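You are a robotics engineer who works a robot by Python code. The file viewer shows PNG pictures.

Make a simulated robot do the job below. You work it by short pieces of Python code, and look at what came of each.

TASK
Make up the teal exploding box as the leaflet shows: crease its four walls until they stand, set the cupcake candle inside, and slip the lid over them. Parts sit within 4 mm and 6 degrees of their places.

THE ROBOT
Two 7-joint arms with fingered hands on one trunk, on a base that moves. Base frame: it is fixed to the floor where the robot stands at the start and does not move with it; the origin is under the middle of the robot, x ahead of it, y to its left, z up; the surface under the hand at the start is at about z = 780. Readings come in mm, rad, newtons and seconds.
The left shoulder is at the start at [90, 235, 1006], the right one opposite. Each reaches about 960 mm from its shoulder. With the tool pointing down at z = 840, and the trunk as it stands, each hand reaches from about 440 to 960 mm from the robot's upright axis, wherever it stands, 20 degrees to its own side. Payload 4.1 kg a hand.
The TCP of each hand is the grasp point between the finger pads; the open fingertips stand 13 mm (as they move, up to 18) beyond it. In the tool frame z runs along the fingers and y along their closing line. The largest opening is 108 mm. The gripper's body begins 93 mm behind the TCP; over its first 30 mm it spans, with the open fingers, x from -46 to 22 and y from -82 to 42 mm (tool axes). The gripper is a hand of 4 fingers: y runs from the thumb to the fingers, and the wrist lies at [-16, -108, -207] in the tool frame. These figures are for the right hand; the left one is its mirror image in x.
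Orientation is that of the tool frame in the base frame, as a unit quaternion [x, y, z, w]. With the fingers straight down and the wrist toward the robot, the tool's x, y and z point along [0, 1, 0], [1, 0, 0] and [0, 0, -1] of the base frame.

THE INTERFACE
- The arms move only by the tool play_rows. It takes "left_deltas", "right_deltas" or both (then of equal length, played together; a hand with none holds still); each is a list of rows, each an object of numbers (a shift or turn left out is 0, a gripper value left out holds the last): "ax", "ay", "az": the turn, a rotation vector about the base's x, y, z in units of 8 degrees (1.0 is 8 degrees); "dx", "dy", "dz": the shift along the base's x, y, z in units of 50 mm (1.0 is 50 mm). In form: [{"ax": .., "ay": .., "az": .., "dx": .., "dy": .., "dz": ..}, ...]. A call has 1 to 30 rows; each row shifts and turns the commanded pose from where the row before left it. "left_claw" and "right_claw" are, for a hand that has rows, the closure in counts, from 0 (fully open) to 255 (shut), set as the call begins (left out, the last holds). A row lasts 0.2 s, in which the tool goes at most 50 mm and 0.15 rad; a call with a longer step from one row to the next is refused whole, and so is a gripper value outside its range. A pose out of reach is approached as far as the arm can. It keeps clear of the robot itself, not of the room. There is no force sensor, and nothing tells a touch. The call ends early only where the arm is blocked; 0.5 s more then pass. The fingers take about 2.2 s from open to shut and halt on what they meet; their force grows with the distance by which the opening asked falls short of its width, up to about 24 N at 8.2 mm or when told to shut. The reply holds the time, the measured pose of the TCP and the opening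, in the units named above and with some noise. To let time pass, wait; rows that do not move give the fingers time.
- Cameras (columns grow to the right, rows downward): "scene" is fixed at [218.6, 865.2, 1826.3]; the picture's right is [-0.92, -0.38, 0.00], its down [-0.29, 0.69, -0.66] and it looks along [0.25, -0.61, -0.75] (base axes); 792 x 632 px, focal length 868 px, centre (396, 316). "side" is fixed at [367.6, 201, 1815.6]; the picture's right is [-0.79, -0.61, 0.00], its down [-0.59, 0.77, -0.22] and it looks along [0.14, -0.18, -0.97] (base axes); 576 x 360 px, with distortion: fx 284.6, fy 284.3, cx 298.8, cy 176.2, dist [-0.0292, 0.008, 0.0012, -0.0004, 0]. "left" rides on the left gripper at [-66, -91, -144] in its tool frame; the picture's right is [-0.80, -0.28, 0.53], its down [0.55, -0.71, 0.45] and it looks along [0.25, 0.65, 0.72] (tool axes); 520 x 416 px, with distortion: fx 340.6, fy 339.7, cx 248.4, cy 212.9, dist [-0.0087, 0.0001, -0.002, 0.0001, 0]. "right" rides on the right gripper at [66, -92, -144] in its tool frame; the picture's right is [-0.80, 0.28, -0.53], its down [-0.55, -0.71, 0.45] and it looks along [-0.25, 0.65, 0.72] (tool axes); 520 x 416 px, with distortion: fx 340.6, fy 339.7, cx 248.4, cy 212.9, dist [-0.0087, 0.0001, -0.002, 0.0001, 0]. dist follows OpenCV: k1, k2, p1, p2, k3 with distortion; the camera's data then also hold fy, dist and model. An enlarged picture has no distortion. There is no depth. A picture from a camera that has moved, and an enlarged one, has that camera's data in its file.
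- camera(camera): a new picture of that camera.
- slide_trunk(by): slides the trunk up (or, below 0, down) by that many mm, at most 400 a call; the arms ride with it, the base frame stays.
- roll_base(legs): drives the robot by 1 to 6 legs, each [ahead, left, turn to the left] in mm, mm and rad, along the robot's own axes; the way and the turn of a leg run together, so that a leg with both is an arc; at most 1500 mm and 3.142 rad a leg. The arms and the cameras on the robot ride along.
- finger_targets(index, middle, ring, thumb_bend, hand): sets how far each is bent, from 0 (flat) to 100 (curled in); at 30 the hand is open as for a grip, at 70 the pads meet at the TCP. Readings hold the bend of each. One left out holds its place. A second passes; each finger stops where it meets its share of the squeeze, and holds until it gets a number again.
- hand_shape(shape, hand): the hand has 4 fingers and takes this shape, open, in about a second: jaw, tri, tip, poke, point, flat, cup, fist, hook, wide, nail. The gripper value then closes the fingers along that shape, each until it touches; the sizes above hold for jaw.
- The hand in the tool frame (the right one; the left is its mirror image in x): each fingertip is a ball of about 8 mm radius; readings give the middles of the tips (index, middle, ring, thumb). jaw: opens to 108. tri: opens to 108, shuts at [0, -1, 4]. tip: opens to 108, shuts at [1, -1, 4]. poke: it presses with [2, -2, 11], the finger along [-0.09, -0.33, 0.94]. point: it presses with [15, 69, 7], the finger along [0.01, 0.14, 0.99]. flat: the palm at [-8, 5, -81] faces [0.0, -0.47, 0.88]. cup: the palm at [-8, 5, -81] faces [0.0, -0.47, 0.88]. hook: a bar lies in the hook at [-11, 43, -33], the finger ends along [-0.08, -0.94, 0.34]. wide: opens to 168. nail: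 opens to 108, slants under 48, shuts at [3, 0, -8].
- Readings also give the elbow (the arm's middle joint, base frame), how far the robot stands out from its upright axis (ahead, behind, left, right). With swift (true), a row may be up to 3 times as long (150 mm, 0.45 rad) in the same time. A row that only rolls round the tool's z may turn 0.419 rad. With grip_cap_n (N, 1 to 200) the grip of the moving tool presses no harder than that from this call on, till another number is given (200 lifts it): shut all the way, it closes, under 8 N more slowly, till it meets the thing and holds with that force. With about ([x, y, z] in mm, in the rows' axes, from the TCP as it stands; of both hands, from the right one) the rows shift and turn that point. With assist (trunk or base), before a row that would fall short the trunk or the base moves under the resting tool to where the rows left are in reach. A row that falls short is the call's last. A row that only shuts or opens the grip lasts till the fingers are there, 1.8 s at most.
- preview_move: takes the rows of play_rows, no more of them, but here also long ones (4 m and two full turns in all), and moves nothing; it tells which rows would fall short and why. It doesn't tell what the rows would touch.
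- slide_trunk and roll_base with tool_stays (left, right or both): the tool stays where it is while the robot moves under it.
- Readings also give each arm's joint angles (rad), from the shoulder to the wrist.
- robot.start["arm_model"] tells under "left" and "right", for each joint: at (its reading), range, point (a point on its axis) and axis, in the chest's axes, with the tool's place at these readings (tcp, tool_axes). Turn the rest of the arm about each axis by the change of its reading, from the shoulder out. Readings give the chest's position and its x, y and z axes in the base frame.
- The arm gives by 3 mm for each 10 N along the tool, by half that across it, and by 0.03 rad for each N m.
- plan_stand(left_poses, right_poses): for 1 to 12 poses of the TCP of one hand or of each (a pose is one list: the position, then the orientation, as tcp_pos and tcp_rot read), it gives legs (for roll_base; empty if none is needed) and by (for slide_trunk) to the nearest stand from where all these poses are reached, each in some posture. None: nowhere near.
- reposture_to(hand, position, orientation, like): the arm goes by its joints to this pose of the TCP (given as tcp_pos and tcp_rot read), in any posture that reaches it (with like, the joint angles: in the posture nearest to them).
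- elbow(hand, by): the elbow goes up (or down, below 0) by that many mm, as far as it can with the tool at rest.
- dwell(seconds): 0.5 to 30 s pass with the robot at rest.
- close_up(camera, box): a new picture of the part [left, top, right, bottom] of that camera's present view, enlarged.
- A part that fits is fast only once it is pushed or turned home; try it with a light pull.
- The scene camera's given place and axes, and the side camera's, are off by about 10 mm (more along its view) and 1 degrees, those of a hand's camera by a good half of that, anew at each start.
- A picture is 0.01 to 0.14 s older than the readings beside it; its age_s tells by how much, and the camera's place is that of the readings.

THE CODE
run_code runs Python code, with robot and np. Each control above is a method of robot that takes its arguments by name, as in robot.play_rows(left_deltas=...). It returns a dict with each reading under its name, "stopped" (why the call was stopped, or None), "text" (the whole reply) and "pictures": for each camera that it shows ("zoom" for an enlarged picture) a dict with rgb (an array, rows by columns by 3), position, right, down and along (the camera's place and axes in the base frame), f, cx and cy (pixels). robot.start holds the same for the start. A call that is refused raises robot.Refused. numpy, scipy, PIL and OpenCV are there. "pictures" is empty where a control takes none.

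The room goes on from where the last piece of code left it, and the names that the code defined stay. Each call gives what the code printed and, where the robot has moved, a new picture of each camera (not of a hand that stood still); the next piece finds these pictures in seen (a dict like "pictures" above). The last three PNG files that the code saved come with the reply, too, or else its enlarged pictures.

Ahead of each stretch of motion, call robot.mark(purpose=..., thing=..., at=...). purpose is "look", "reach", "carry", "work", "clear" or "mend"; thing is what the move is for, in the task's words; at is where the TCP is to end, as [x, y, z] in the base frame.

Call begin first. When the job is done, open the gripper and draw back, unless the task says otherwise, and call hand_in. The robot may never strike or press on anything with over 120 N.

Request:
begin()

```text
The code runs in /workdir/runs/start0.
clock: 0.0
left_tcp_pos: [605.6, 294.1, 1025.0]
left_tcp_rot: [0.707, 0.707, 0.0, -0.001]
left_opening: 107.5
left_shape: jaw
left_bend: [30.0, 30.0, 30.0, 30.0]
left_fingertips: [[-9.1, 61.2, 3.9], [9.9, 61.7, 4.3], [28.6, 61.9, -0.1], [6.9, -61.0, 1.7]]
left_joint angles: [1.159, 1.148, -0.408, 2.101, 1.267, -1.859, 0.991]
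left_elbow: [341.7, 525.2, 1012.9]
right_tcp_pos: [536.9, -164.1, 1047.0]
right_tcp_rot: [0.707, 0.707, -0.001, 0.0]
right_opening: 107.7
right_shape: jaw
right_bend: [30.0, 30.0, 30.0, 30.0]
right_fingertips: [[9.1, 61.0, 3.9], [-10.2, 61.5, 4.3], [-27.9, 61.9, 0.4], [-7.4, -60.9, 2.7]]
right_joint angles: [1.59, 1.124, -0.74, 1.901, -1.737, 1.81, -2.08]
right_elbow: [367.3, -479.3, 1120.2]
trunk travel left (down, up): [-500.0, 440.0]
robot x, y, heading: [-0.6, -0.5, 0.001]
stands out: [688.0, 289.0, 607.0, 557.0]
chest position: [5.0, 0.9, 992.6]
chest axes: [[1.0, 0.0, -0.004], [0.0, 1.0, -0.0004], [0.004, 0.0004, 1.0]]
at 0 s; pictures: scene, right, left, side
```

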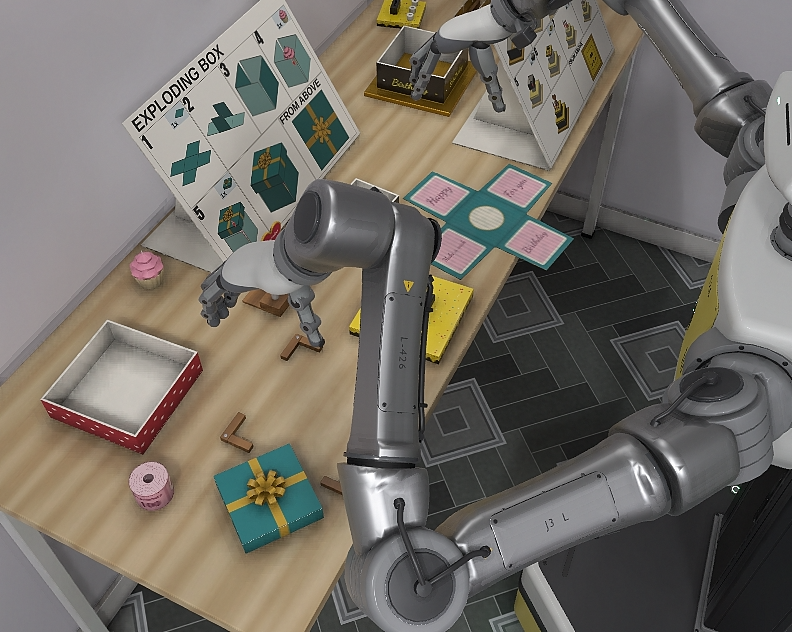

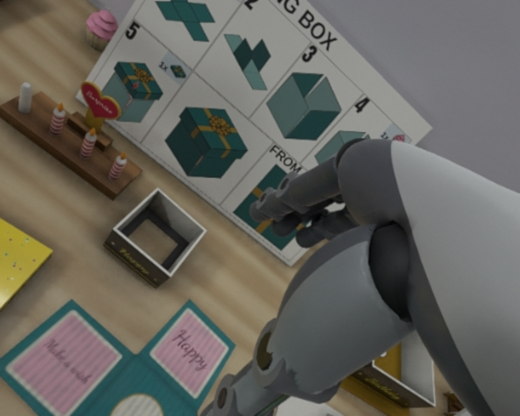

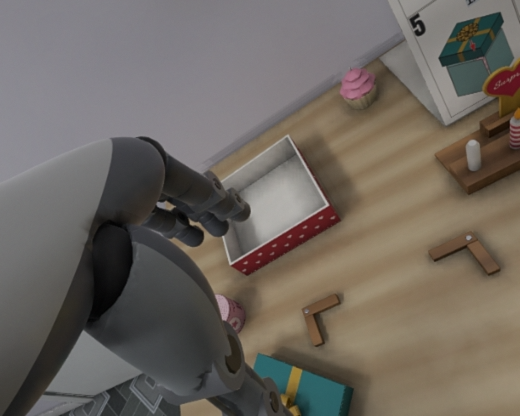

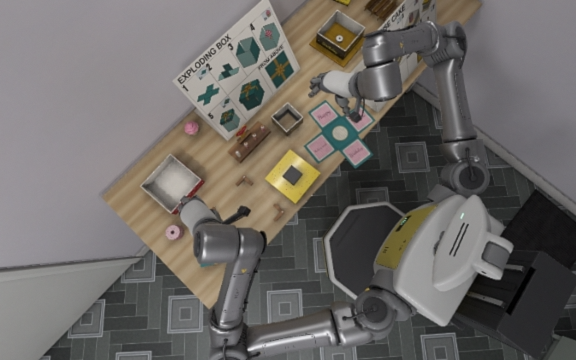

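```python
import numpy as np, cv2, pickle
from PIL import Image
def save(name, rgb, s=1):
    im=Image.fromarray(np.asarray(rgb).astype(np.uint8))
    if s!=1: im=im.resize((int(im.width*s),int(im.height*s)),Image.LANCZOS)
    im.save(name)
z=robot.close_up(camera="scene",box=[115,0,370,270]); print(z['text']); print({k:(v if k!='rgb' else v.shape) for k,v in z['pictures']['zoom'].items()})
save('a.png',z['pictures']['zoom']['rgb'])
z=robot.close_up(camera="scene",box=[390,140,590,300]); save('b.png',z['pictures']['zoom']['rgb'])
z=robot.close_up(camera="right",box=[60,0,440,280]); save('c.png',z['pictures']['zoom']['rgb'])
print(robot.start.keys()); print(robot.start['arm_model'])
for c,p in robot.start['pictures'].items(): print(c,{k:(v if k!='rgb' else v.shape) for k,v in p.items()})
```

```text
2.34 times; it has an f, cx and cy of its own
{'position': array([ 218.6,  865.2, 1826.3]), 'right': array([-0.9234, -0.3839,  0.    ]), 'down': array([-0.289 ,  0.695 , -0.6584]), 'along': array([ 0.2528, -0.6079, -0.7527]), 'f': 2032.2, 'cx': 755.3, 'cy': 739.7, 'age_s': 0.031, 'rgb': (632, 792, 3)}
dict_keys(['stopped', 'text', 'clock', 'left_tcp_pos', 'left_tcp_rot', 'left_opening', 'left_shape', 'left_bend', 'left_fingertips', 'left_joint angles', 'left_elbow', 'right_tcp_pos', 'right_tcp_rot', 'right_opening', 'right_shape', 'right_bend', 'right_fingertips', 'right_joint angles', 'right_elbow', 'trunk travel left (down, up)', 'robot x, y, heading', 'stands out', 'chest position', 'chest axes', 'pictures', 'arm_model'])
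{'left': {'at': [1.15803, 1.14895, -0.40823, 2.10068, 1.26711, -1.8586, 0.99082], 'range': [[-1.15192, 2.96706], [-0.40143, 2.56563], [-2.56563, 2.56563], [0.03491, 2.51327], [-2.86234, 2.86234], [-2.00713, 2.00713], [-3.00197, 3.00197]], 'point': [[66.0, 165.3, 0.6], [85.9, 235.0, 13.2], [155.4, 326.4, 9.9], [337.8, 524.9, 21.6], [390.3, 454.4, 88.1], [488.6, 310.0, 243.4], [522.1, 310.0, 199.7]], 'axis': [[0.0012, -0.9552, -0.2959], [0.3976, -0.271, 0.8766], [-0.6054, -0.7954, 0.0287], [0.475, -0.39, -0.7888], [-0.245, 0.8024, -0.5443], [-0.6645, -0.5477, -0.5084], [-0.6074, -0.0004, 0.7944]], 'slides': [False, False, False, False, False, False, False], 'tcp': [598.3, 293.9, 37.2], 'tool_axes': [[0.0, 1.0, 0.0005], [1.0, 0.0, 0.0071], [0.0071, 0.0005, -1.0]]}, 'right': {'at': [1.59034, 1.12399, -0.73985, 1.89997, -1.73608, 1.80903, -2.08026], 'range': [[-1.15192, 2.96706], [-0.40143, 2.56563], [-2.56563, 2.56563], [0.03491, 2.51327], [-2.86234, 2.86234], [-2.00713, 2.00713], [-3.00197, 3.00197]], 'point': [[66.0, -166.0, 0.5], [87.6, -233.1, 21.8], [165.5, -313.2, 48.4], [362.4, -479.3, 129.0], [412.1, -403.8, 192.0], [419.2, -181.5, 264.2], [452.6, -181.5, 220.5]], 'axis': [[-0.0012, -0.9554, 0.2952], [0.0234, -0.2951, -0.9552], [0.6782, -0.6973, 0.2321], [-0.5583, -0.2835, 0.7797], [0.233, 0.8484, 0.4754], [-0.6935, 0.4876, -0.5304], [0.6075, 0.0001, -0.7943]], 'slides': [False, False, False, False, False, False, False], 'tcp': [528.9, -165.3, 58.0], 'tool_axes': [[-0.0001, 1.0, 0.0], [1.0, 0.0001, 0.0072], [0.0072, 0.0, -1.0]]}}
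scene {'position': array([ 218.6,  865.2, 1826.3]), 'right': array([-0.9234, -0.3839,  0.    ]), 'down': array([-0.289 ,  0.695 , -0.6584]), 'along': array([ 0.2528, -0.6079, -0.7527]), 'f': 868.2, 'cx': 396.0, 'cy': 316.0, 'age_s': 0.031, 'rgb': (632, 792, 3)}
right {'position': array([ 446.4, -100.6, 1190.1]), 'right': array([ 0.2839, -0.7972,  0.5329]), 'down': array([-0.7051, -0.5502, -0.4473]), 'along': array([ 0.6497, -0.2488, -0.7182]), 'f': 340.6, 'cx': 248.4, 'cy': 212.9, 'fy': 339.7, 'dist': array([-0.0087,  0.0001, -0.002 ,  0.0001,  0.    ]), 'model': 'radial', 'age_s': 0.019, 'rgb': (416, 520, 3)}
left {'position': array([ 515.4,  229.2, 1169.1]), 'right': array([-0.2827, -0.7988, -0.531 ]), 'down': array([-0.7068,  0.5477, -0.4477]), 'along': array([ 0.6485,  0.2488, -0.7195]), 'f': 340.6, 'cx': 248.4, 'cy': 212.9, 'fy': 339.7, 'dist': array([-0.0087,  0.0001, -0.002 ,  0.0001,  0.    ]), 'model': 'radial', 'age_s': 0.044, 'rgb': (416, 520, 3)}
side {'position': array([ 367.6,  201. , 1815.6]), 'right': array([-0.7924, -0.61  ,  0.    ]), 'down': array([-0.5945,  0.7724, -0.2236]), 'along': array([ 0.1364, -0.1772, -0.9747]), 'f': 284.6, 'cx': 298.8, 'cy': 176.2, 'fy': 284.3, 'dist': array([-0.0292,  0.008 ,  0.0012, -0.0004,  0.    ]), 'model': 'radial', 'age_s': 0.04, 'rgb': (360, 576, 3)}
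at 0 s; pictures: a.png, b.png, c.png
```

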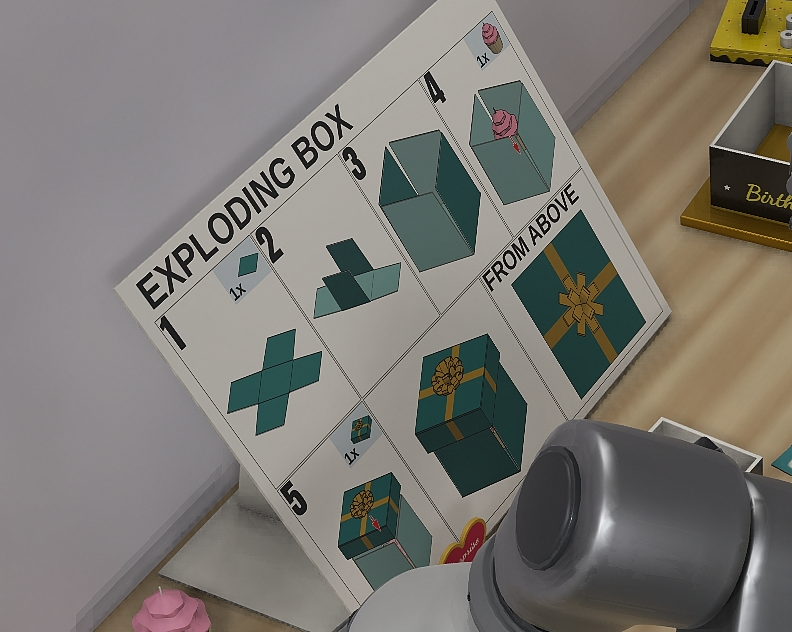

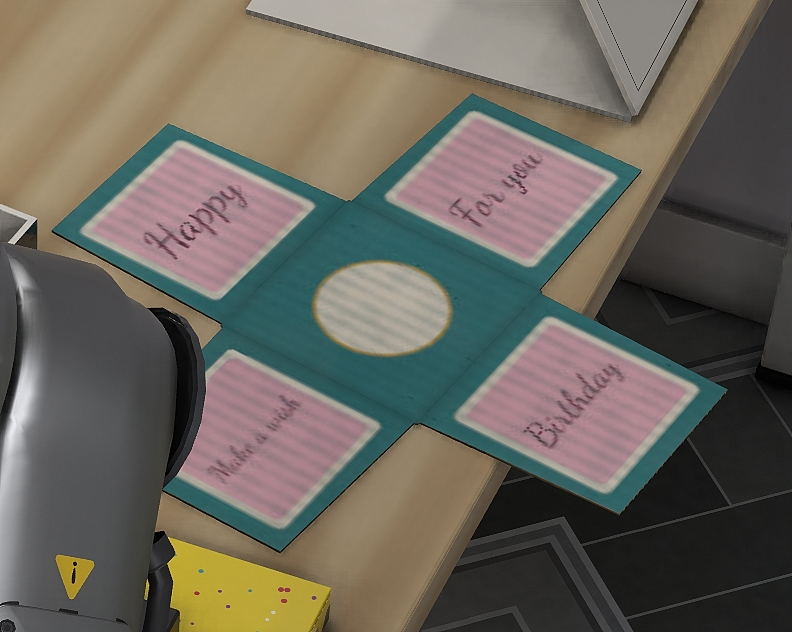

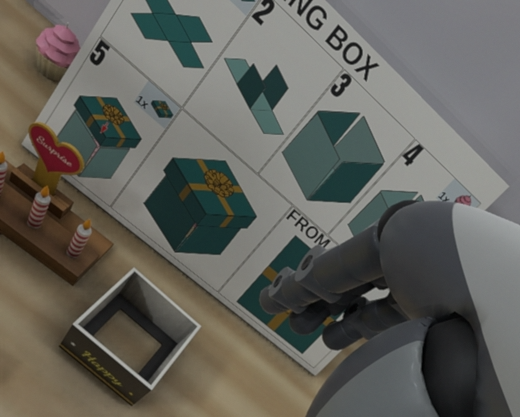

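```python
Z={}
def zoom(cam,box,name):
    z=robot.close_up(camera=cam,box=box)['pictures']['zoom']; save(name+'.png',z['rgb']); Z[name]=z; return z
zoom('scene',[200,425,360,565],'lid0')
zoom('scene',[100,225,200,305],'cup0')
zoom('scene',[180,0,340,140],'leaf0')
```

```text
at 0 s; pictures: lid0.png, cup0.png, leaf0.png
```

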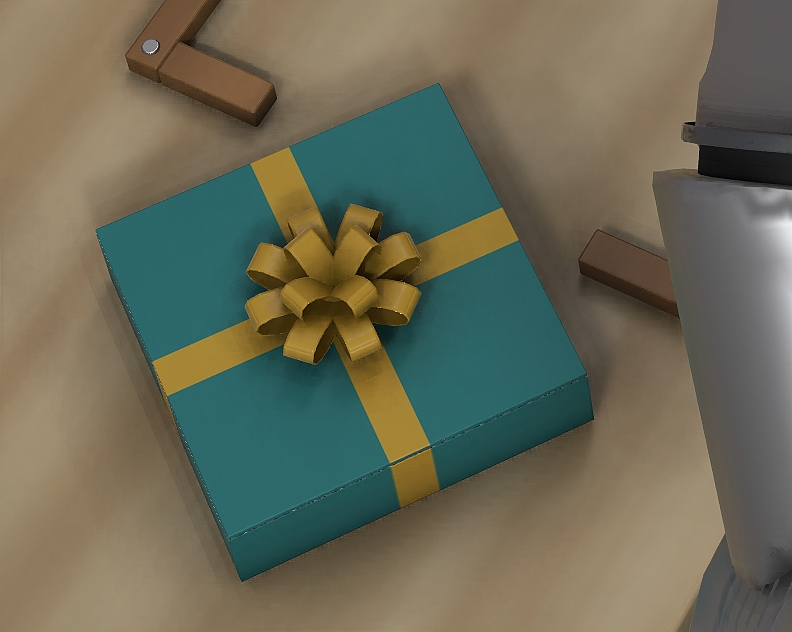

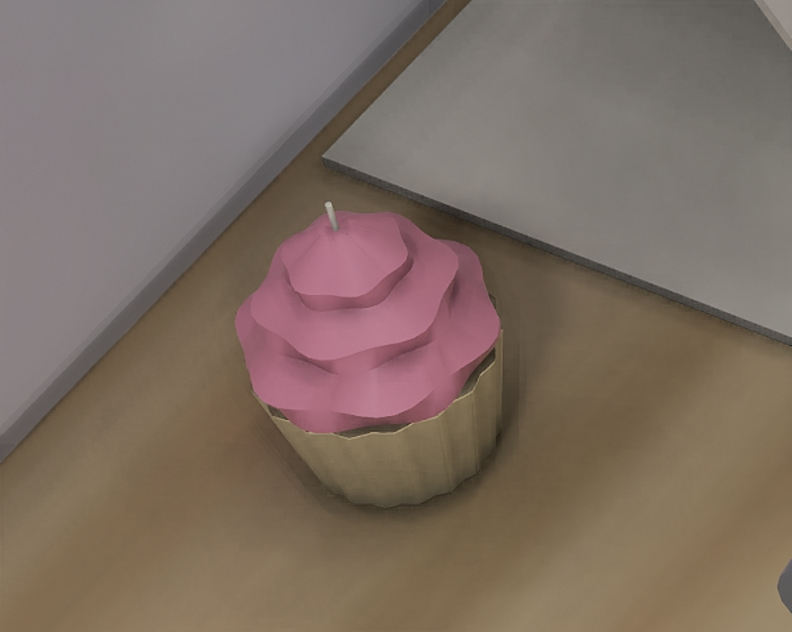

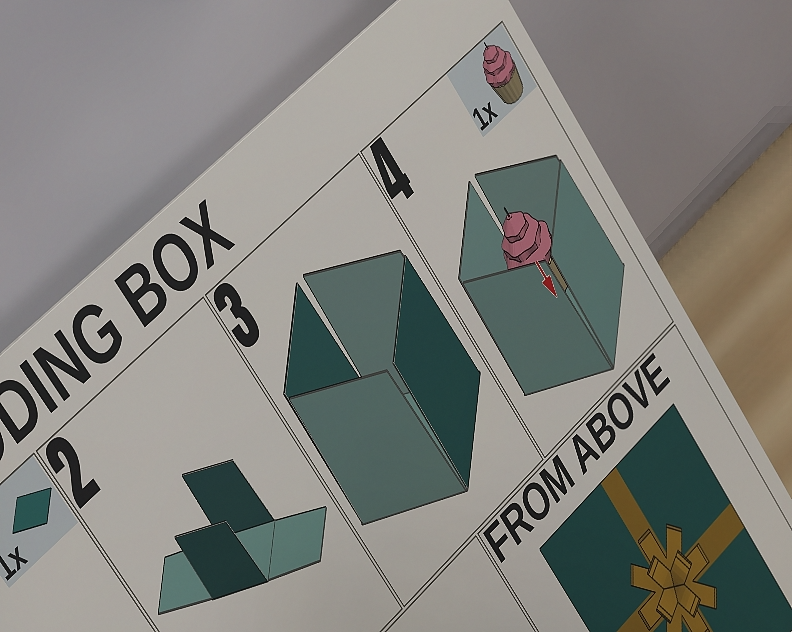

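```python
zoom('side',[250,70,410,210],'side0')
zoom('side',[130,100,310,290],'side1')
zoom('right',[0,270,260,416],'r0')
```

```text
at 0 s; pictures: side0.png, side1.png, r0.png
```

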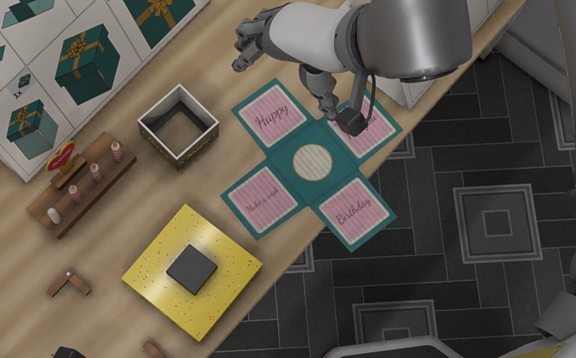

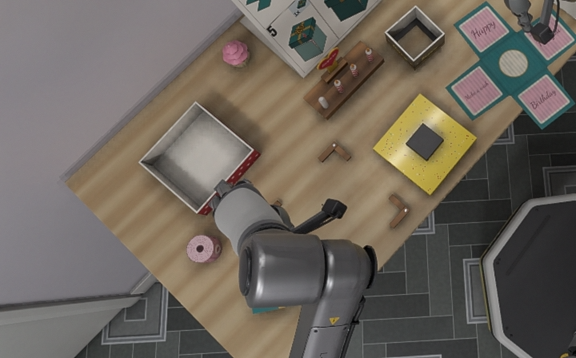

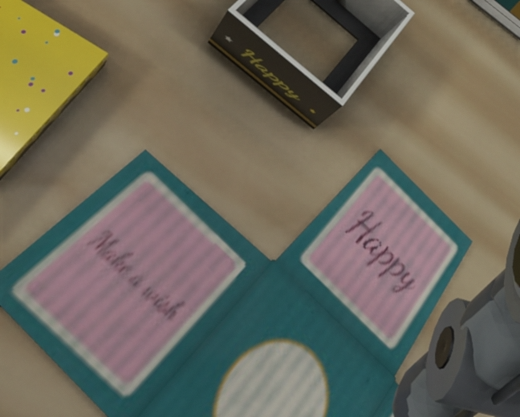

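```python
from scipy.spatial.transform import Rotation as Rot
np.set_printoptions(precision=1,suppress=True,linewidth=160)
def ray(p,u,v):
    f=p['f']; fy=p.get('fy',f)
    if 'dist' in p and p['dist'] is not None:
        K=np.array([[f,0,p['cx']],[0,fy,p['cy']],[0,0,1]])
        x,y=cv2.undistortPoints(np.array([[[u,v]]],float),K,np.array(p['dist'],float))[0,0]
    else: x,y=(u-p['cx'])/f,(v-p['cy'])/fy
    d=x*np.array(p['right'])+y*np.array(p['down'])+np.array(p['along'])
    return np.array(p['position'],float),d/np.linalg.norm(d)
def onz(p,u,v,z=780):
    o,d=ray(p,u,v); return o+d*(z-o[2])/d[2]
def proj(p,X):
    X=np.atleast_2d(X)-p['position']
    c=np.stack([X@p['right'],X@p['down'],X@p['along']],1)
    f=p['f']; fy=p.get('fy',f)
    if 'dist' in p and p['dist'] is not None:
        K=np.array([[f,0,p['cx']],[0,fy,p['cy']],[0,0,1]])
        return cv2.projectPoints(c,np.zeros(3),np.zeros(3),K,np.array(p['dist'],float))[0][:,0]
    return np.stack([p['cx']+f*c[:,0]/c[:,2],p['cy']+fy*c[:,1]/c[:,2]],1)
def tri(*obs):
    A=np.zeros((3,3));b=np.zeros(3);R=[]
    for p,u,v in obs:
        o,d=ray(p,u,v);M=np.eye(3)-np.outer(d,d);A+=M;b+=M@o;R.append((o,M))
    X=np.linalg.solve(A,b); return X,[round(float(np.linalg.norm(M@(X-o))),1) for o,M in R]
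zb=zoom('scene',[390,140,590,300],'box0')
pts={'H1':(52,231),'H2':(168,124),'cHF':(349,201),'F1':(472,94),'F2':(641,171),'cFB':(541,292),'B1':(727,391),'B2':(621,513),'cBM':(417,423),'M1':(280,550),'cMH':(220,324)}
for k,(u,v) in pts.items(): print(k,onz(zb,u,v,781))
print('edge',onz(zb,770,0),onz(zb,600,310),onz(zb,415,630))
S=robot.start['pictures']
print(tri((zb,52,231),(Z['r0'],381,150)),tri((zb,168,124),(Z['r0'],472,241)),tri((zb,220,324),(Z['r0'],274,260)))
print(tri((zb,52,231),(Z['side0'],232,110)),tri((zb,621,513),(Z['side0'],352,252)),tri((zb,280,550),(Z['side0'],257,240)))
for u,v in [(381,150),(472,241),(274,260),(146,150)]: print(onz(Z['r0'],u,v,781))
for u,v in [(232,110),(276,78),(403,130),(397,217),(352,252),(257,240),(220,195)]: print(onz(Z['side0'],u,v,781))
```

```text
H1 [ 666.9 -245.4  781. ]
H2 [ 645.1 -337.2  781. ]
cHF [ 547.7 -317.6  781. ]
F1 [ 518.8 -413.9  781. ]
F2 [ 428.7 -390.2  781. ]
cFB [ 447.3 -291.7  781. ]
B1 [ 353.1 -261.2  781. ]
B2 [ 375.3 -171.2  781. ]
cBM [ 472.5 -189.9  781. ]
M1 [501.7 -95.1 781. ]
cMH [ 573.7 -216.2  781. ]
edge [ 405.7 -541.   780. ] [ 419.5 -291.5  780. ] [435.2 -74.5 780. ]
(array([ 637. , -206.6,  810.4]), [15.9, 15.9]) (array([ 607.8, -274.8,  829.6]), [16.2, 16.2]) (array([ 547.6, -173.2,  821.4]), [11.9, 11.9])
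(array([ 635.9, -192.7,  831.2]), [9.2, 9.2]) (array([ 365.2, -125.2,  828.3]), [3.2, 3.2]) (array([485.1, -58.7, 821.8]), [5.6, 5.6])
[ 632.9 -212.3  781. ]
[ 609.8 -295.2  781. ]
[ 545.2 -182.1  781. ]
[565.2 -91.1 781. ]
[ 639.9 -214.5  781. ]
[ 618.  -299.9  781. ]
[ 411.1 -348.6  781. ]
[ 339.6 -227.1  781. ]
[ 361.9 -141.7  781. ]
[484.3 -70.7 781. ]
[570.5 -93.  781. ]
at 0 s; pictures: box0.png
```

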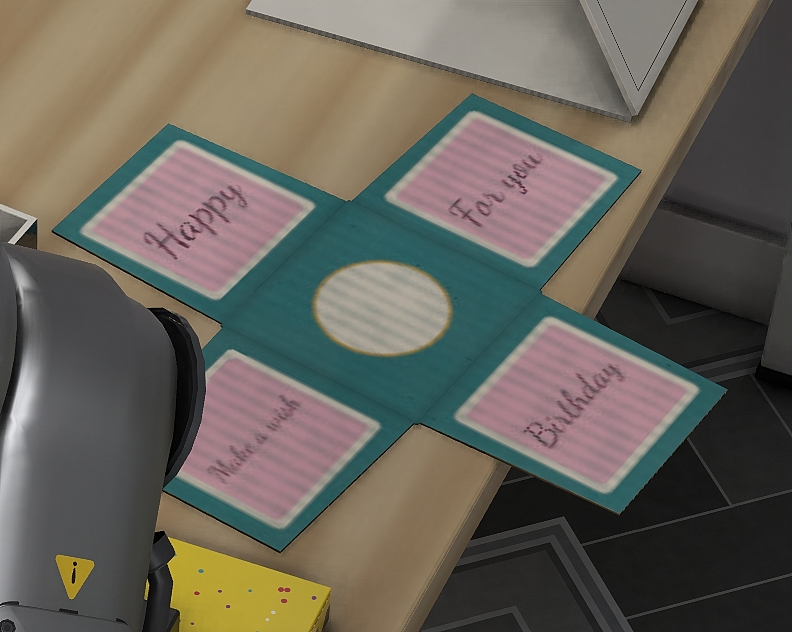

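```python
zoom('scene',[395,160,495,240],'e1')
zoom('scene',[430,205,530,285],'e2')
zoom('scene',[480,155,580,235],'e3')
```

```text
at 0 s; pictures: e1.png, e2.png, e3.png
```

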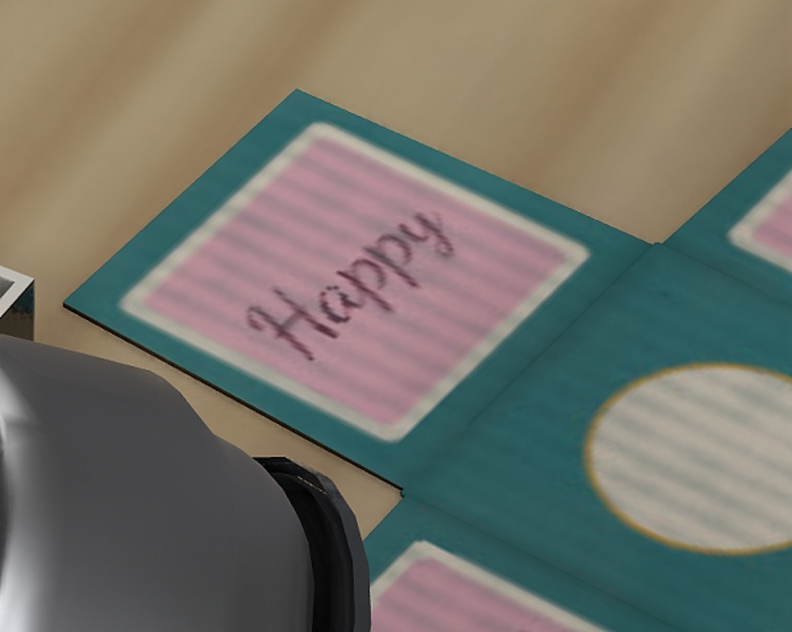

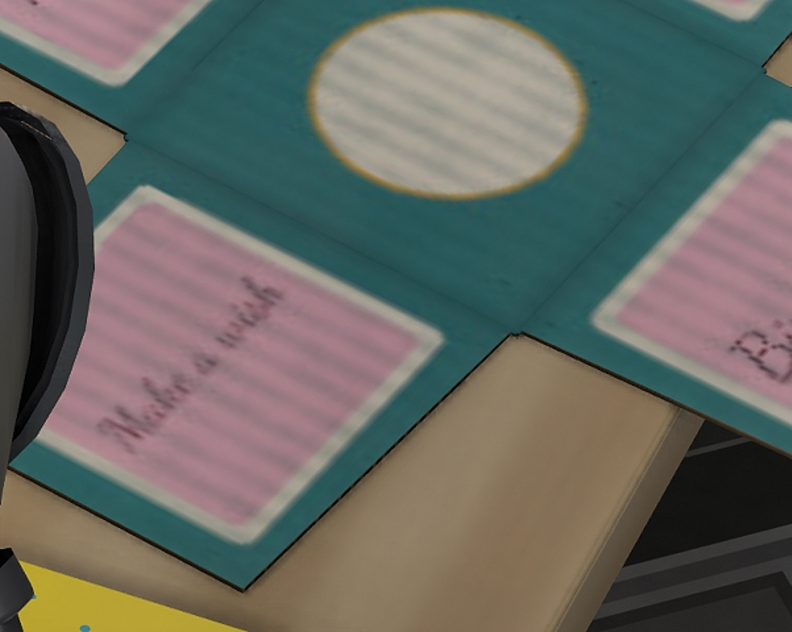

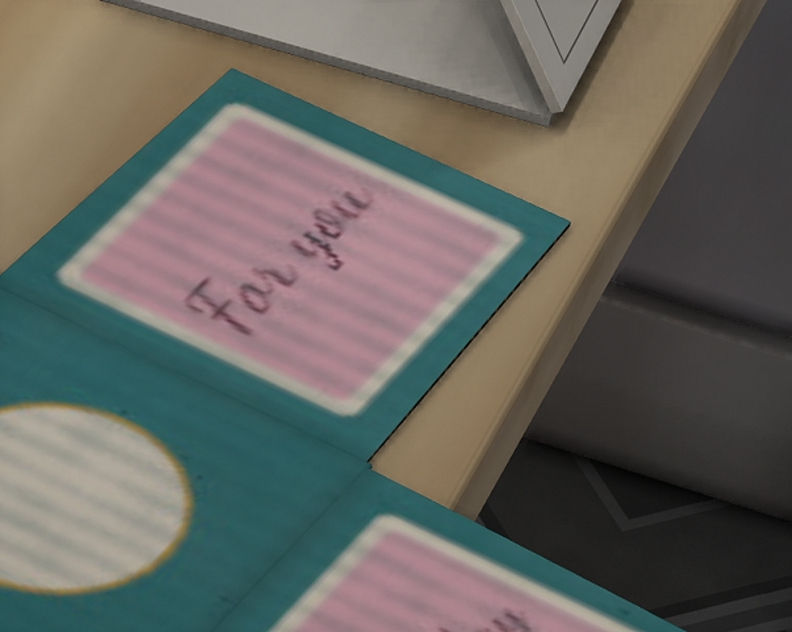

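```python
zoom('side',[260,90,380,180],'s2')
zoom('side',[215,105,335,225],'s3')
zoom('side',[130,110,260,245],'s4')
```

```text
at 0 s; pictures: s2.png, s3.png, s4.png
```

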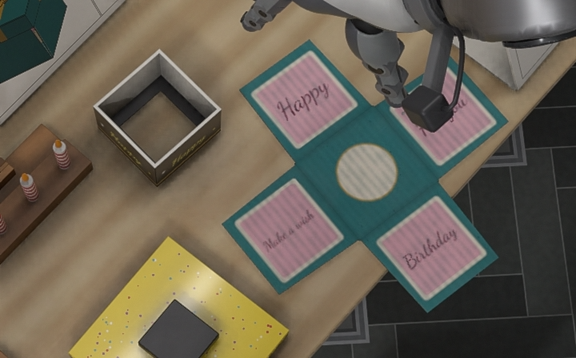

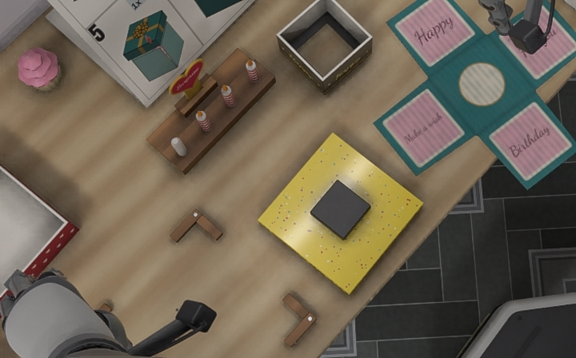

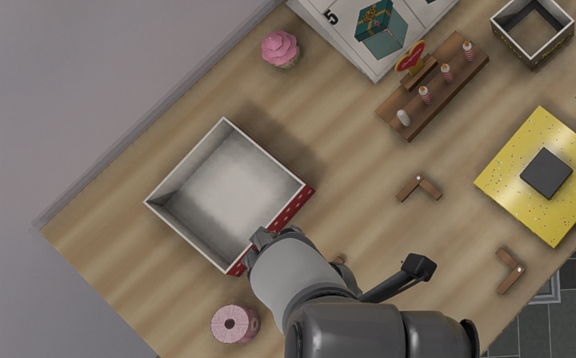

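```python
zoom('left',[200,50,420,290],'l1')
zoom('left',[240,200,520,416],'l2')
zoom('right',[0,0,280,300],'r1')
```

```text
at 0 s; pictures: l1.png, l2.png, r1.png
```

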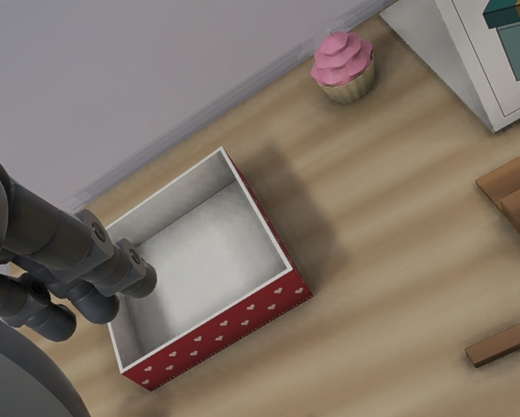

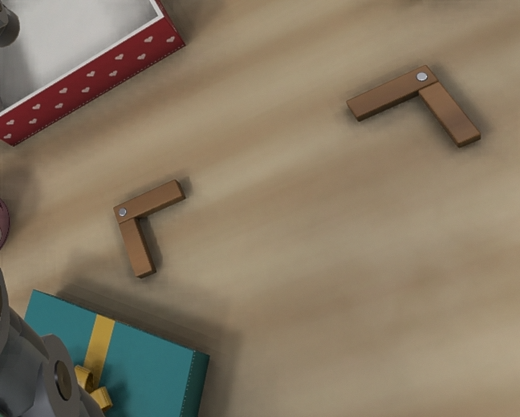

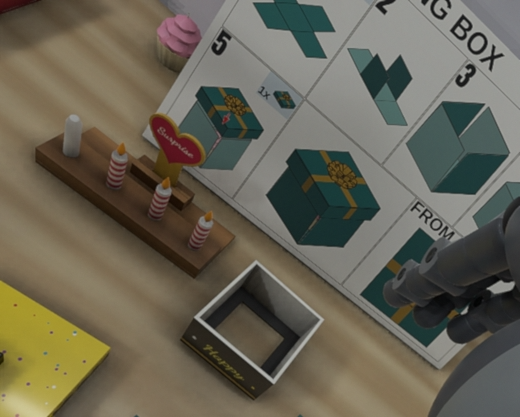

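```python
zoom('scene',[30,230,280,470],'c1')
zoom('scene',[185,230,385,390],'c2')
zoom('scene',[350,0,560,175],'c3')
```

```text
at 0 s; pictures: c1.png, c2.png, c3.png
```

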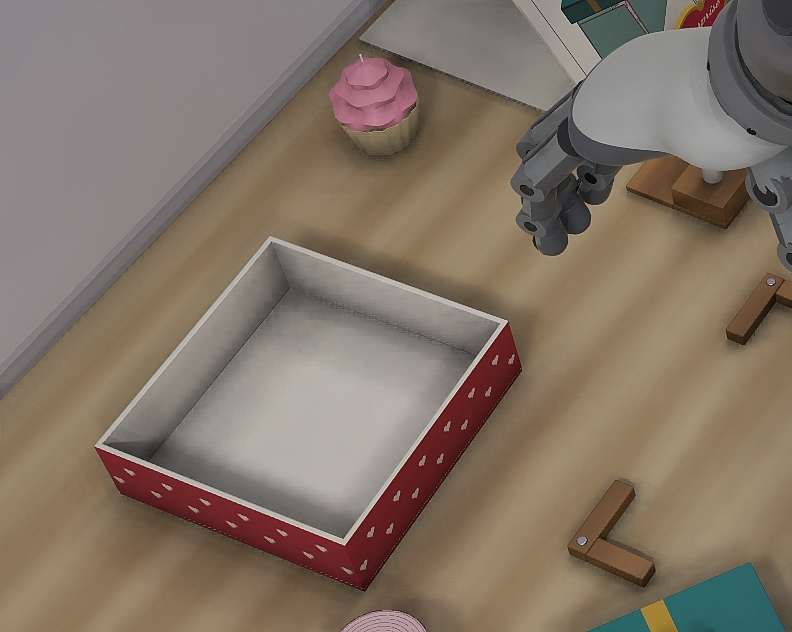

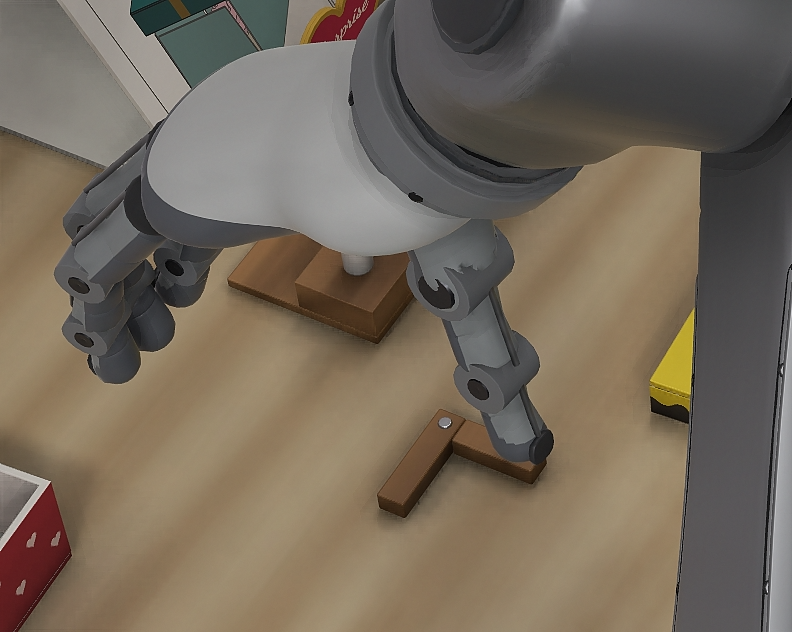

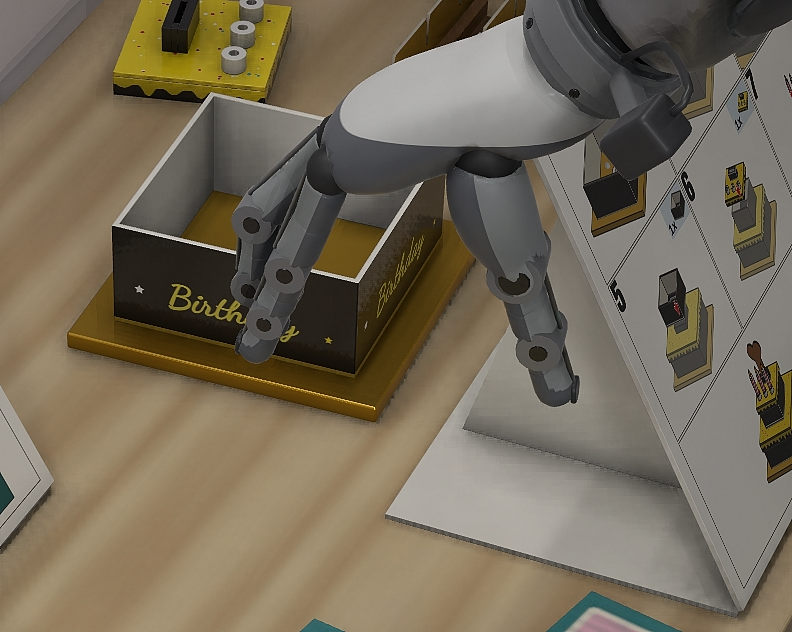

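```python
from scipy.optimize import least_squares
CAM={}  # picture name -> camera
for n in ['lid0','cup0','leaf0','box0','e1','e2','e3','c1','c2','c3']: CAM[n]='scene'
for n in ['side0','side1','s2','s3','s4']: CAM[n]='side'
for n in ['r0','r1']: CAM[n]='right'
for n in ['l1','l2']: CAM[n]='left'
_zoom=zoom
def zoom(cam,box,name):
    CAM[name]=cam; return _zoom(cam,box,name)
cams=['scene','side','left','right']
COR={c:np.zeros(6) for c in cams}
def corr(p,c):
    A=np.stack([p['right'],p['down'],p['along']],1)
    U,_,Vt=np.linalg.svd(A); A=U@Vt
    A2=A@Rot.from_rotvec(np.radians(c[3:])).as_matrix()
    q=dict(p); q['position']=p['position']+A@c[:3]; q['right'],q['down'],q['along']=A2.T
    return q
def P(n): return corr(Z[n],COR[CAM[n]])
def tips(r,h):
    R=Rot.from_quat(r[h+'_tcp_rot']); return np.array(r[h+'_tcp_pos'])+R.apply(np.array(r[h+'_fingertips']))
OBS={
'H1':[('e1',64,303),('r0',381,150),('s2',239,90)],
'H2':[('e1',297,89),('r0',472,241),('s2',309,40)],
'cMH':[('e1',402,492),('r0',274,260),('s2',294,161)],
'M1':[('e2',244,587),('s2',280,294)],
'M2':[('r0',146,150),('s2',222,224)],
'cBM':[('e2',517,333),('s2',360,240)],
'cFB':[('e3',370,464),('s2',440,181)],
'F2':[('e3',570,222),('s2',508,121)],
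'B1':[('box0',727,391),('s2',498,258)],
'B2':[('box0',621,513),('s2',428,313)],
'Kpp':[('s2',94,106),('r1',257,262)],
'Kpm':[('s2',160,50),('r1',322,320)],
'Kmm':[('s2',221,112),('r1',274,383),('e1',35,280)],
'Kmp':[('s2',155,168),('r1',195,319)],
'Ypm':[('s2',168,236),('r0',107,53)],
'P1':[('s4',418,178),('l2',421,76),('c2',445,423)],
'P2':[('l2',122,212),('c1',583,541)],
'Ra':[('c1',271,237),('l1',222,147),('s4',223,117)],
'Rb':[('c1',509,321),('l1',292,269),('s4',305,184)],
'Rc':[('c1',346,544),('l1',121,373),('s4',226,274)],
'Rd':[('c1',96,446),('s4',144,202)],
'Rb0':[('c1',522,371),('l1',312,296),('s4',315,190)],
'wick':[('cup0',328,203),('l1',329,31)],
'La':[('lid0',440,83),('l2',196,351)],
'Lb':[('lid0',96,231),('l2',33,290)],
'leafb':[('cup0',323,157),('l1',379,14)],
}
ONT={k:1.5 for k in ['H1','H2','cMH','M1','M2','cBM','cFB','F2']}; ONT['Rb0']=0
tl,tr=tips(robot.start,'left'),tips(robot.start,'right')
KN=[('c2',118,362,tl[2]),('c2',152,328,tl[1]),('c2',520,441,tl[3]),('c3',257,345,tr[0]),('c3',555,388,tr[3]),
('l1',140,280,tl[0]),('l1',100,305,tl[1]),('l1',57,324,tl[2]),('r1',400,291,tr[0]),('r1',431,312,tr[1]),('r1',463,329,tr[2])]
ZT=780; ZPRIOR=(780,15); PT={}
def BA(verbose=True):
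    global ZT
    names=list(OBS)
    X0=[tri(*[(P(n),u,v) for n,u,v in OBS[k]])[0] for k in names]
    x0=np.concatenate([np.concatenate([COR[c] for c in cams]),[ZT],np.ravel(X0)])
    def res(x,lab=False):
        C={c:x[6*i:6*i+6] for i,c in enumerate(cams)}; zt=x[24]; X=x[25:].reshape(-1,3); r=[];L=[]
        cache={}
        def Q(n):
            if n not in cache: cache[n]=corr(Z[n],C[CAM[n]])
            return cache[n]
        for k,Xk in zip(names,X):
            for n,u,v in OBS[k]:
                q=Q(n); d=np.linalg.norm(Xk-q['position']); s=np.hypot(1.2,0.35*q['f']/d)
                e=(proj(q,Xk)[0]-[u,v]); r+=list(e/s); L.append((k,n,e*d/q['f']))
            if k in ONT: r.append((Xk[2]-zt-ONT[k])/0.3)
        for n,u,v,Xk in KN:
            q=Q(n); d=np.linalg.norm(Xk-q['position']); s=np.hypot(1.5,1.0*q['f']/d)
            e=(proj(q,Xk)[0]-[u,v]); r+=list(e/s); L.append(('kn',n,e*d/q['f']))
        for c in cams:
            s=np.array([8,8,14,.8,.8,.8]) if c in('scene','side') else np.array([4,4,6,.5,.5,.5])
            r+=list(C[c]/s)
        r.append((zt-ZPRIOR[0])/ZPRIOR[1])
        return L if lab else np.array(r)
    s=least_squares(res,x0,loss='soft_l1',f_scale=2)
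    for i,c in enumerate(cams): COR[c]=s.x[6*i:6*i+6]
    ZT=s.x[24]
    for k,Xk in zip(names,s.x[25:].reshape(-1,3)): PT[k]=Xk
    cov=np.linalg.inv(s.jac.T@s.jac)
    print('cost',s.cost,'ZT',ZT,'+-',cov[24,24]**.5)
    for c in cams: print(c,np.round(COR[c],2).tolist())
    for k,n,e in res(s.x,True):
        if np.linalg.norm(e)>(1.0 if verbose else 1.8): print('  res',k,n,e)
BA()
for k in PT: print(k,PT[k])
```

```text
cost 18.0177715884591 ZT 779.9011536837177 +- 2.7064093583360087
scene [4.42, -5.36, 23.48, -1.16, 0.19, 0.52]
side [-1.34, -0.75, -1.89, -0.27, -0.02, 0.11]
left [-2.3, -7.88, -3.3, 0.18, -0.38, -0.5]
right [-0.91, -7.71, -4.48, 0.19, 0.09, -0.7]
  res cMH s2 [0.5 2.3]
  res cFB s2 [-1.  -0.8]
  res Kmm s2 [-0.3 -1.5]
  res Kmm r1 [-1.2  0.3]
  res Ra s4 [ 1.1 -1. ]
  res Rb s4 [0.8 0.8]
  res Rb0 s4 [0.9 1.7]
  res wick l1 [-0.1 -1.1]
  res kn c2 [ 0.6 -1.7]
H1 [ 639.9 -208.9  781.4]
H2 [ 617.1 -294.9  781.4]
cMH [ 550.1 -180.   781.4]
M1 [482.6 -65.2 781.4]
M2 [569.1 -87.1 781.4]
cBM [ 453.4 -154.9  781.4]
cFB [ 427.9 -251.6  781.4]
F2 [ 408.9 -344.2  781.4]
B1 [ 337.4 -220.7  782.6]
B2 [ 359.7 -135.   783.3]
Kpp [727.  -94.1 827.6]
Kpm [ 711.6 -175.8  830.3]
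Kmm [ 627.9 -161.9  831.5]
Kmp [642.9 -80.2 827.3]
Ypm [597.7 -40.9 801.5]
P1 [670.  145.2 789.6]
P2 [684.5 338.3 790.1]
Ra [931.2 244.1 823.1]
Rb [775.3 247.3 825.1]
Rc [778.8 402.  825.1]
Rd [934.6 398.8 823. ]
Rb0 [776.1 247.8 779.9]
wick [947.7 118.5 844. ]
La [590.6 325.9 807.3]
Lb [660.7 408.2 807.9]
leafb [1006.1   57.2  777.7]
at 0 s; pictures: none, as the robot has not moved
```

```python
def overlay(n,pts,rad=8,out=None,raw=False):
    p=Z[n] if raw else P(n); im=np.ascontiguousarray(Z[n]['rgb']).copy()
    for X in pts:
        uv=proj(p,X)[0]; d=np.linalg.norm(X-p['position'])
        cv2.circle(im,(int(round(uv[0])),int(round(uv[1]))),max(2,int(rad*p['f']/d)),(0,255,0),1,cv2.LINE_AA)
    if out: save(out,im)
    return im
zoom('right',[230,150,380,270],'rf'); zoom('left',[130,150,280,270],'lf')
g=lambda im:(255*(im/255.)**0.6).astype(np.uint8)
save('a.png',g(np.vstack([np.hstack([overlay('rf',tr,raw=True),overlay('lf',tl,raw=True)]),np.hstack([overlay('rf',tr),overlay('lf',tl)])])))
save('b.png',overlay('c2',tl)); save('c.png',overlay('c3',tr))
```

```text
at 0 s; pictures: a.png, b.png, c.png
```

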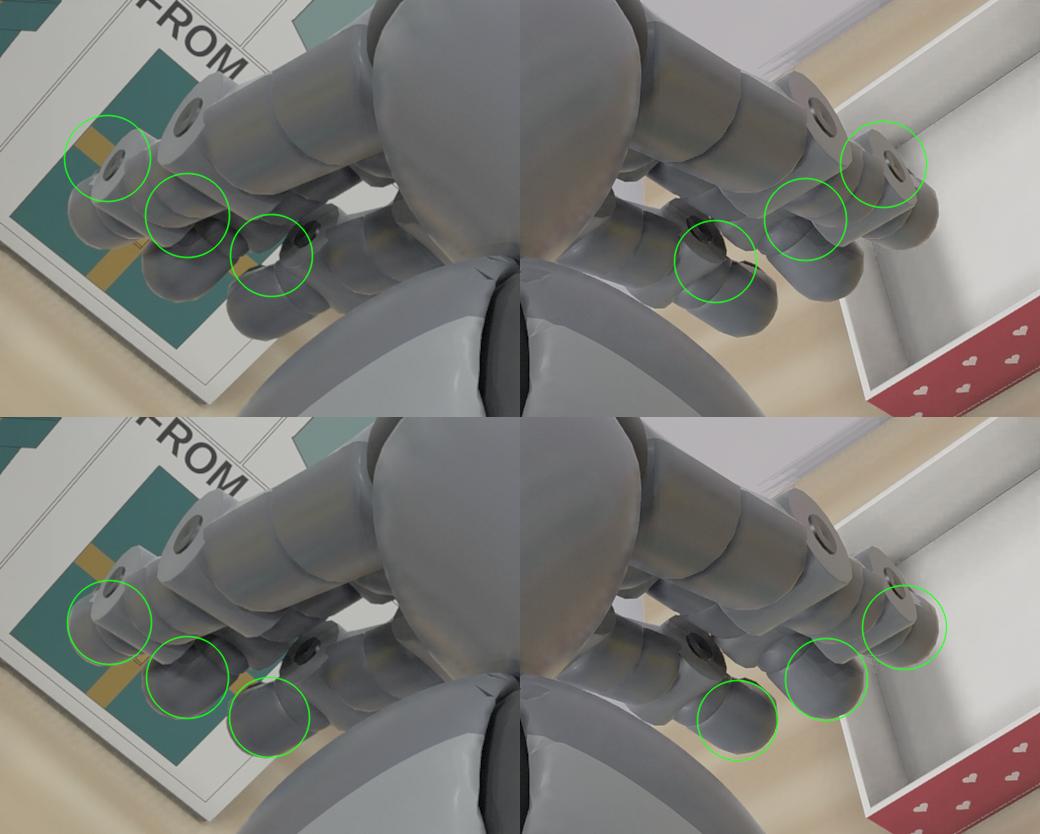

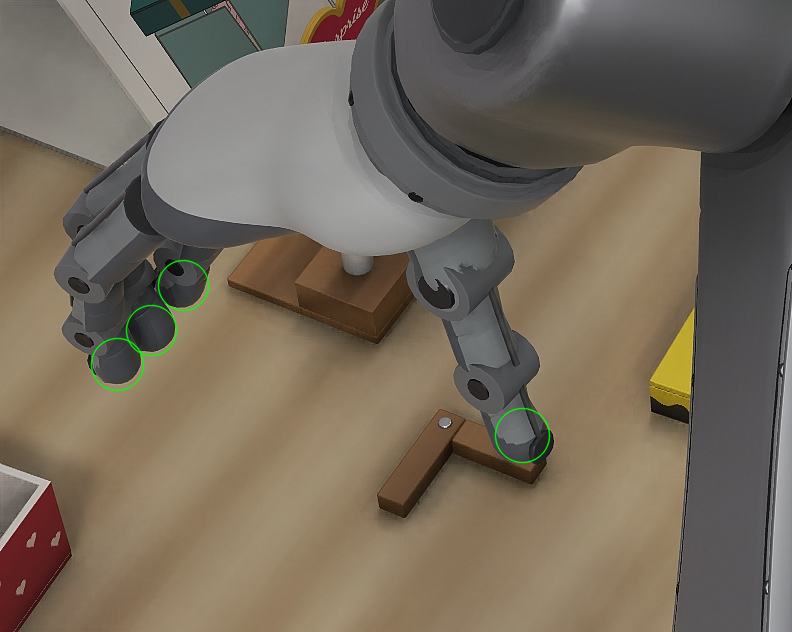

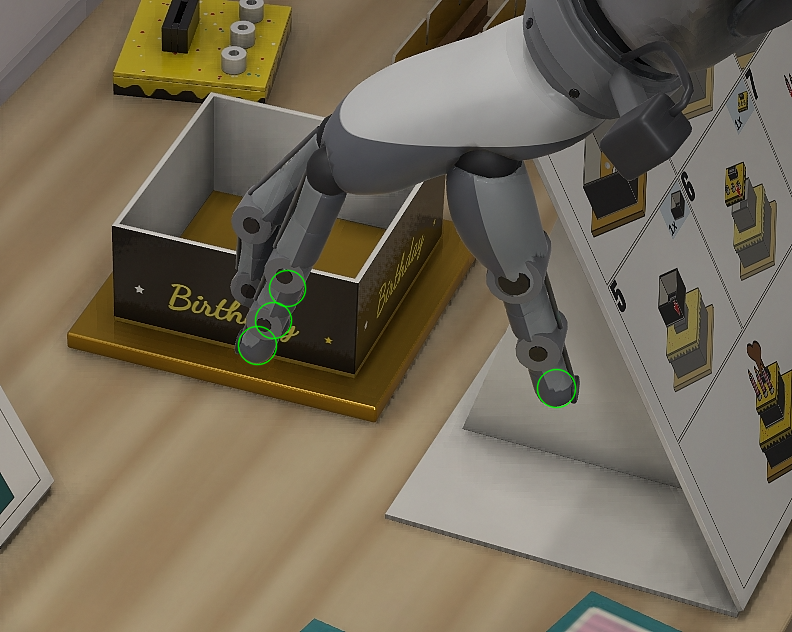

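```python
def ortho(n,x0,x1,y0,y1,z=781,s=2,p=None):
    p=p or P(n); xs=np.arange(x1,x0,-1/s); ys=np.arange(y1,y0,-1/s)
    G=np.stack(np.meshgrid(xs,ys,indexing='ij'),-1).reshape(-1,2)
    uv=proj(p,np.c_[G,np.full(len(G),z)]).reshape(len(xs),len(ys),2).astype(np.float32)
    im=cv2.remap(np.ascontiguousarray(Z[n]['rgb']),uv[...,0],uv[...,1],cv2.INTER_CUBIC)
    for x in range(int(np.ceil(x0/50)*50),int(x1),50):
        r=int((x1-x)*s); im[r,::4]=(255,255,255); cv2.putText(im,str(x),(2,r-2),0,.4,(255,255,0))
    for y in range(int(np.ceil(y0/50)*50),int(y1)+1,50):
        c=min(int((y1-y)*s),im.shape[1]-1); im[::4,c]=(255,255,255); cv2.putText(im,str(y),(c+2,12),0,.4,(255,255,0))
    return im
zoom('scene',[340,100,620,380],'m0')
save('a.png',ortho('m0',300,800,-500,50,s=1.8))
zoom('side',[230,60,420,230],'m1')
save('b.png',ortho('m1',300,800,-500,50,s=1.8))
print('edge',[onz(P('e2'),675,408,ZT),onz(P('e2'),550,630,ZT),onz(P('e3'),447,505,ZT),onz(P('e3'),740,0,ZT)])
print('edge lower',[onz(P('e2'),684,412,ZT),onz(P('e2'),558,630,ZT),onz(P('e3'),455,509,ZT),onz(P('e3'),748,0,ZT)])
print('edge side',[onz(P('s2'),443,198,ZT),onz(P('s2'),387,271,ZT),onz(P('s2'),317,357,ZT),onz(P('s2'),574,38,ZT)])
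print('leaflet2 base',onz(P('c3'),386,516,783),onz(P('c3'),737,613,783),'leaflet corner',onz(P('c3'),53,487,783))
def toolpt(r,h,n,u,v,xt):
    R=Rot.from_quat(r[h+'_tcp_rot']).inv(); o,d=ray(P(n),u,v); o=R.apply(o-np.array(r[h+'_tcp_pos'])); d=R.apply(d); return o+d*(xt-o[0])/d[0]
st=robot.start
for nm,u,v,xt in [('mcp',325,172,14),('pip',284,275,20),('dip',263,324,18),('tip',257,345,9),('mid pip',250,225,-1),('mid dip',246,291,-2),('th1',513,283,8),('th2',538,354,4),('throot',488,165,8),('thtip',555,388,-7)]:
    print(nm,toolpt(st,'right','c3',u,v,xt))
```

```text
Traceback (most recent call last):
  File "code11", line 13, in <module>
    save('a.png',ortho('m0',300,800,-500,50,s=1.8))
                 ~~~~~^^^^^^^^^^^^^^^^^^^^^^^^^^^^
  File "code11", line 8, in ortho
    r=int((x1-x)*s); im[r,::4]=(255,255,255); cv2.putText(im,str(x),(2,r-2),0,.4,(255,255,0))
                     ~~^^^^^^^
IndexError: index 900 is out of bounds for axis 0 with size 900
at 0 s; pictures: m0.png
```

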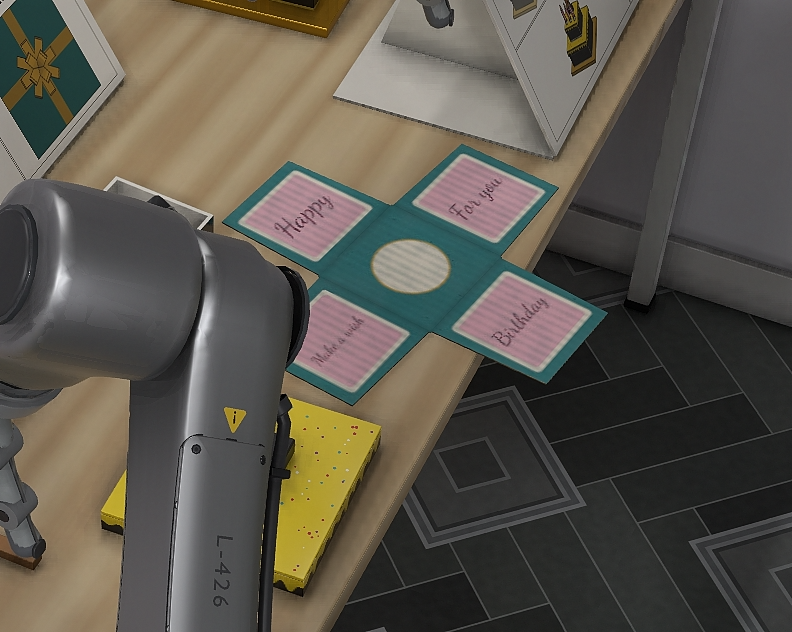

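```python
def ortho(n,x0,x1,y0,y1,z=781,s=2,p=None,step=50):
    p=p or P(n); xs=np.arange(x1,x0,-1/s); ys=np.arange(y1,y0,-1/s)
    G=np.stack(np.meshgrid(xs,ys,indexing='ij'),-1).reshape(-1,2)
    uv=proj(p,np.c_[G,np.full(len(G),z)]).reshape(len(xs),len(ys),2).astype(np.float32)
    im=cv2.remap(np.ascontiguousarray(Z[n]['rgb']),uv[...,0],uv[...,1],cv2.INTER_CUBIC)
    for x in range(int(np.ceil(x0/step)*step),int(x1),step):
        r=min(int((x1-x)*s),im.shape[0]-1); im[r,::4]=(255,255,255); cv2.putText(im,str(x),(2,r-2),0,.4,(255,255,0))
    for y in range(int(np.ceil(y0/step)*step),int(y1)+1,step):
        c=min(int((y1-y)*s),im.shape[1]-1); im[::4,c]=(255,255,255); cv2.putText(im,str(y),(c+2,12),0,.4,(255,255,0))
    return im
save('a.png',ortho('m0',300,800,-500,50,s=1.8))
zoom('side',[230,60,420,230],'m1')
save('b.png',ortho('m1',300,800,-500,50,s=1.8))
print('edge',[onz(P('e2'),675,408,ZT),onz(P('e2'),550,630,ZT),onz(P('e3'),447,505,ZT),onz(P('e3'),740,0,ZT)])
print('edge lower',[onz(P('e2'),684,412,ZT),onz(P('e2'),558,630,ZT),onz(P('e3'),455,509,ZT),onz(P('e3'),748,0,ZT)])
print('edge side',[onz(P('s2'),443,198,ZT),onz(P('s2'),387,271,ZT),onz(P('s2'),317,357,ZT),onz(P('s2'),574,38,ZT)])
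print('leaflet2 base',onz(P('c3'),386,516,783),onz(P('c3'),737,613,783),'leaflet corner',onz(P('c3'),53,487,783))
def toolpt(r,h,n,u,v,xt):
    R=Rot.from_quat(r[h+'_tcp_rot']).inv(); o,d=ray(P(n),u,v); o=R.apply(o-np.array(r[h+'_tcp_pos'])); d=R.apply(d); return o+d*(xt-o[0])/d[0]
st=robot.start
for nm,u,v,xt in [('mcp',325,172,14),('pip',284,275,20),('dip',263,324,18),('tip',257,345,9),('mid pip',250,225,-1),('mid dip',246,291,-2),('th1',513,283,8),('th2',538,354,4),('throot',488,165,8),('thtip',555,388,-7)]:
    print(nm,toolpt(st,'right','c3',u,v,xt))
```

```text
edge [array([ 416.5, -147.7,  779.9]), array([421.7, -78.5, 779.9]), array([ 409.2, -247. ,  779.9]), array([ 393.2, -435.7,  779.9])]
edge lower [array([ 414.4, -147.3,  779.9]), array([420.2, -79.1, 779.9]), array([ 407.2, -246.5,  779.9]), array([ 391.5, -436.4,  779.9])]
edge side [array([ 414.4, -239.6,  779.9]), array([ 414.8, -146.2,  779.9]), array([418.2, -37.4, 779.9]), array([ 406.9, -459.3,  779.9])]
leaflet2 base [ 610.6 -382.1  783. ] [ 422.6 -375.6  783. ] leaflet corner [ 779.2 -340.1  783. ]
mcp [ 14.   32.4 -86.1]
pip [ 20.   45.9 -40.5]
dip [ 18.   55.1 -13.9]
tip [ 9.  60.9  3.7]
mid pip [ -1.   68.5 -44.6]
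mid dip [ -2.   70.2 -12.6]
th1 [  8.  -43.7 -51.9]
th2 [  4.  -55.2 -19.6]
throot [   8.   -30.  -100.3]
thtip [ -7.  -60.7   2.7]
at 0 s; pictures: a.png, m1.png, b.png
```

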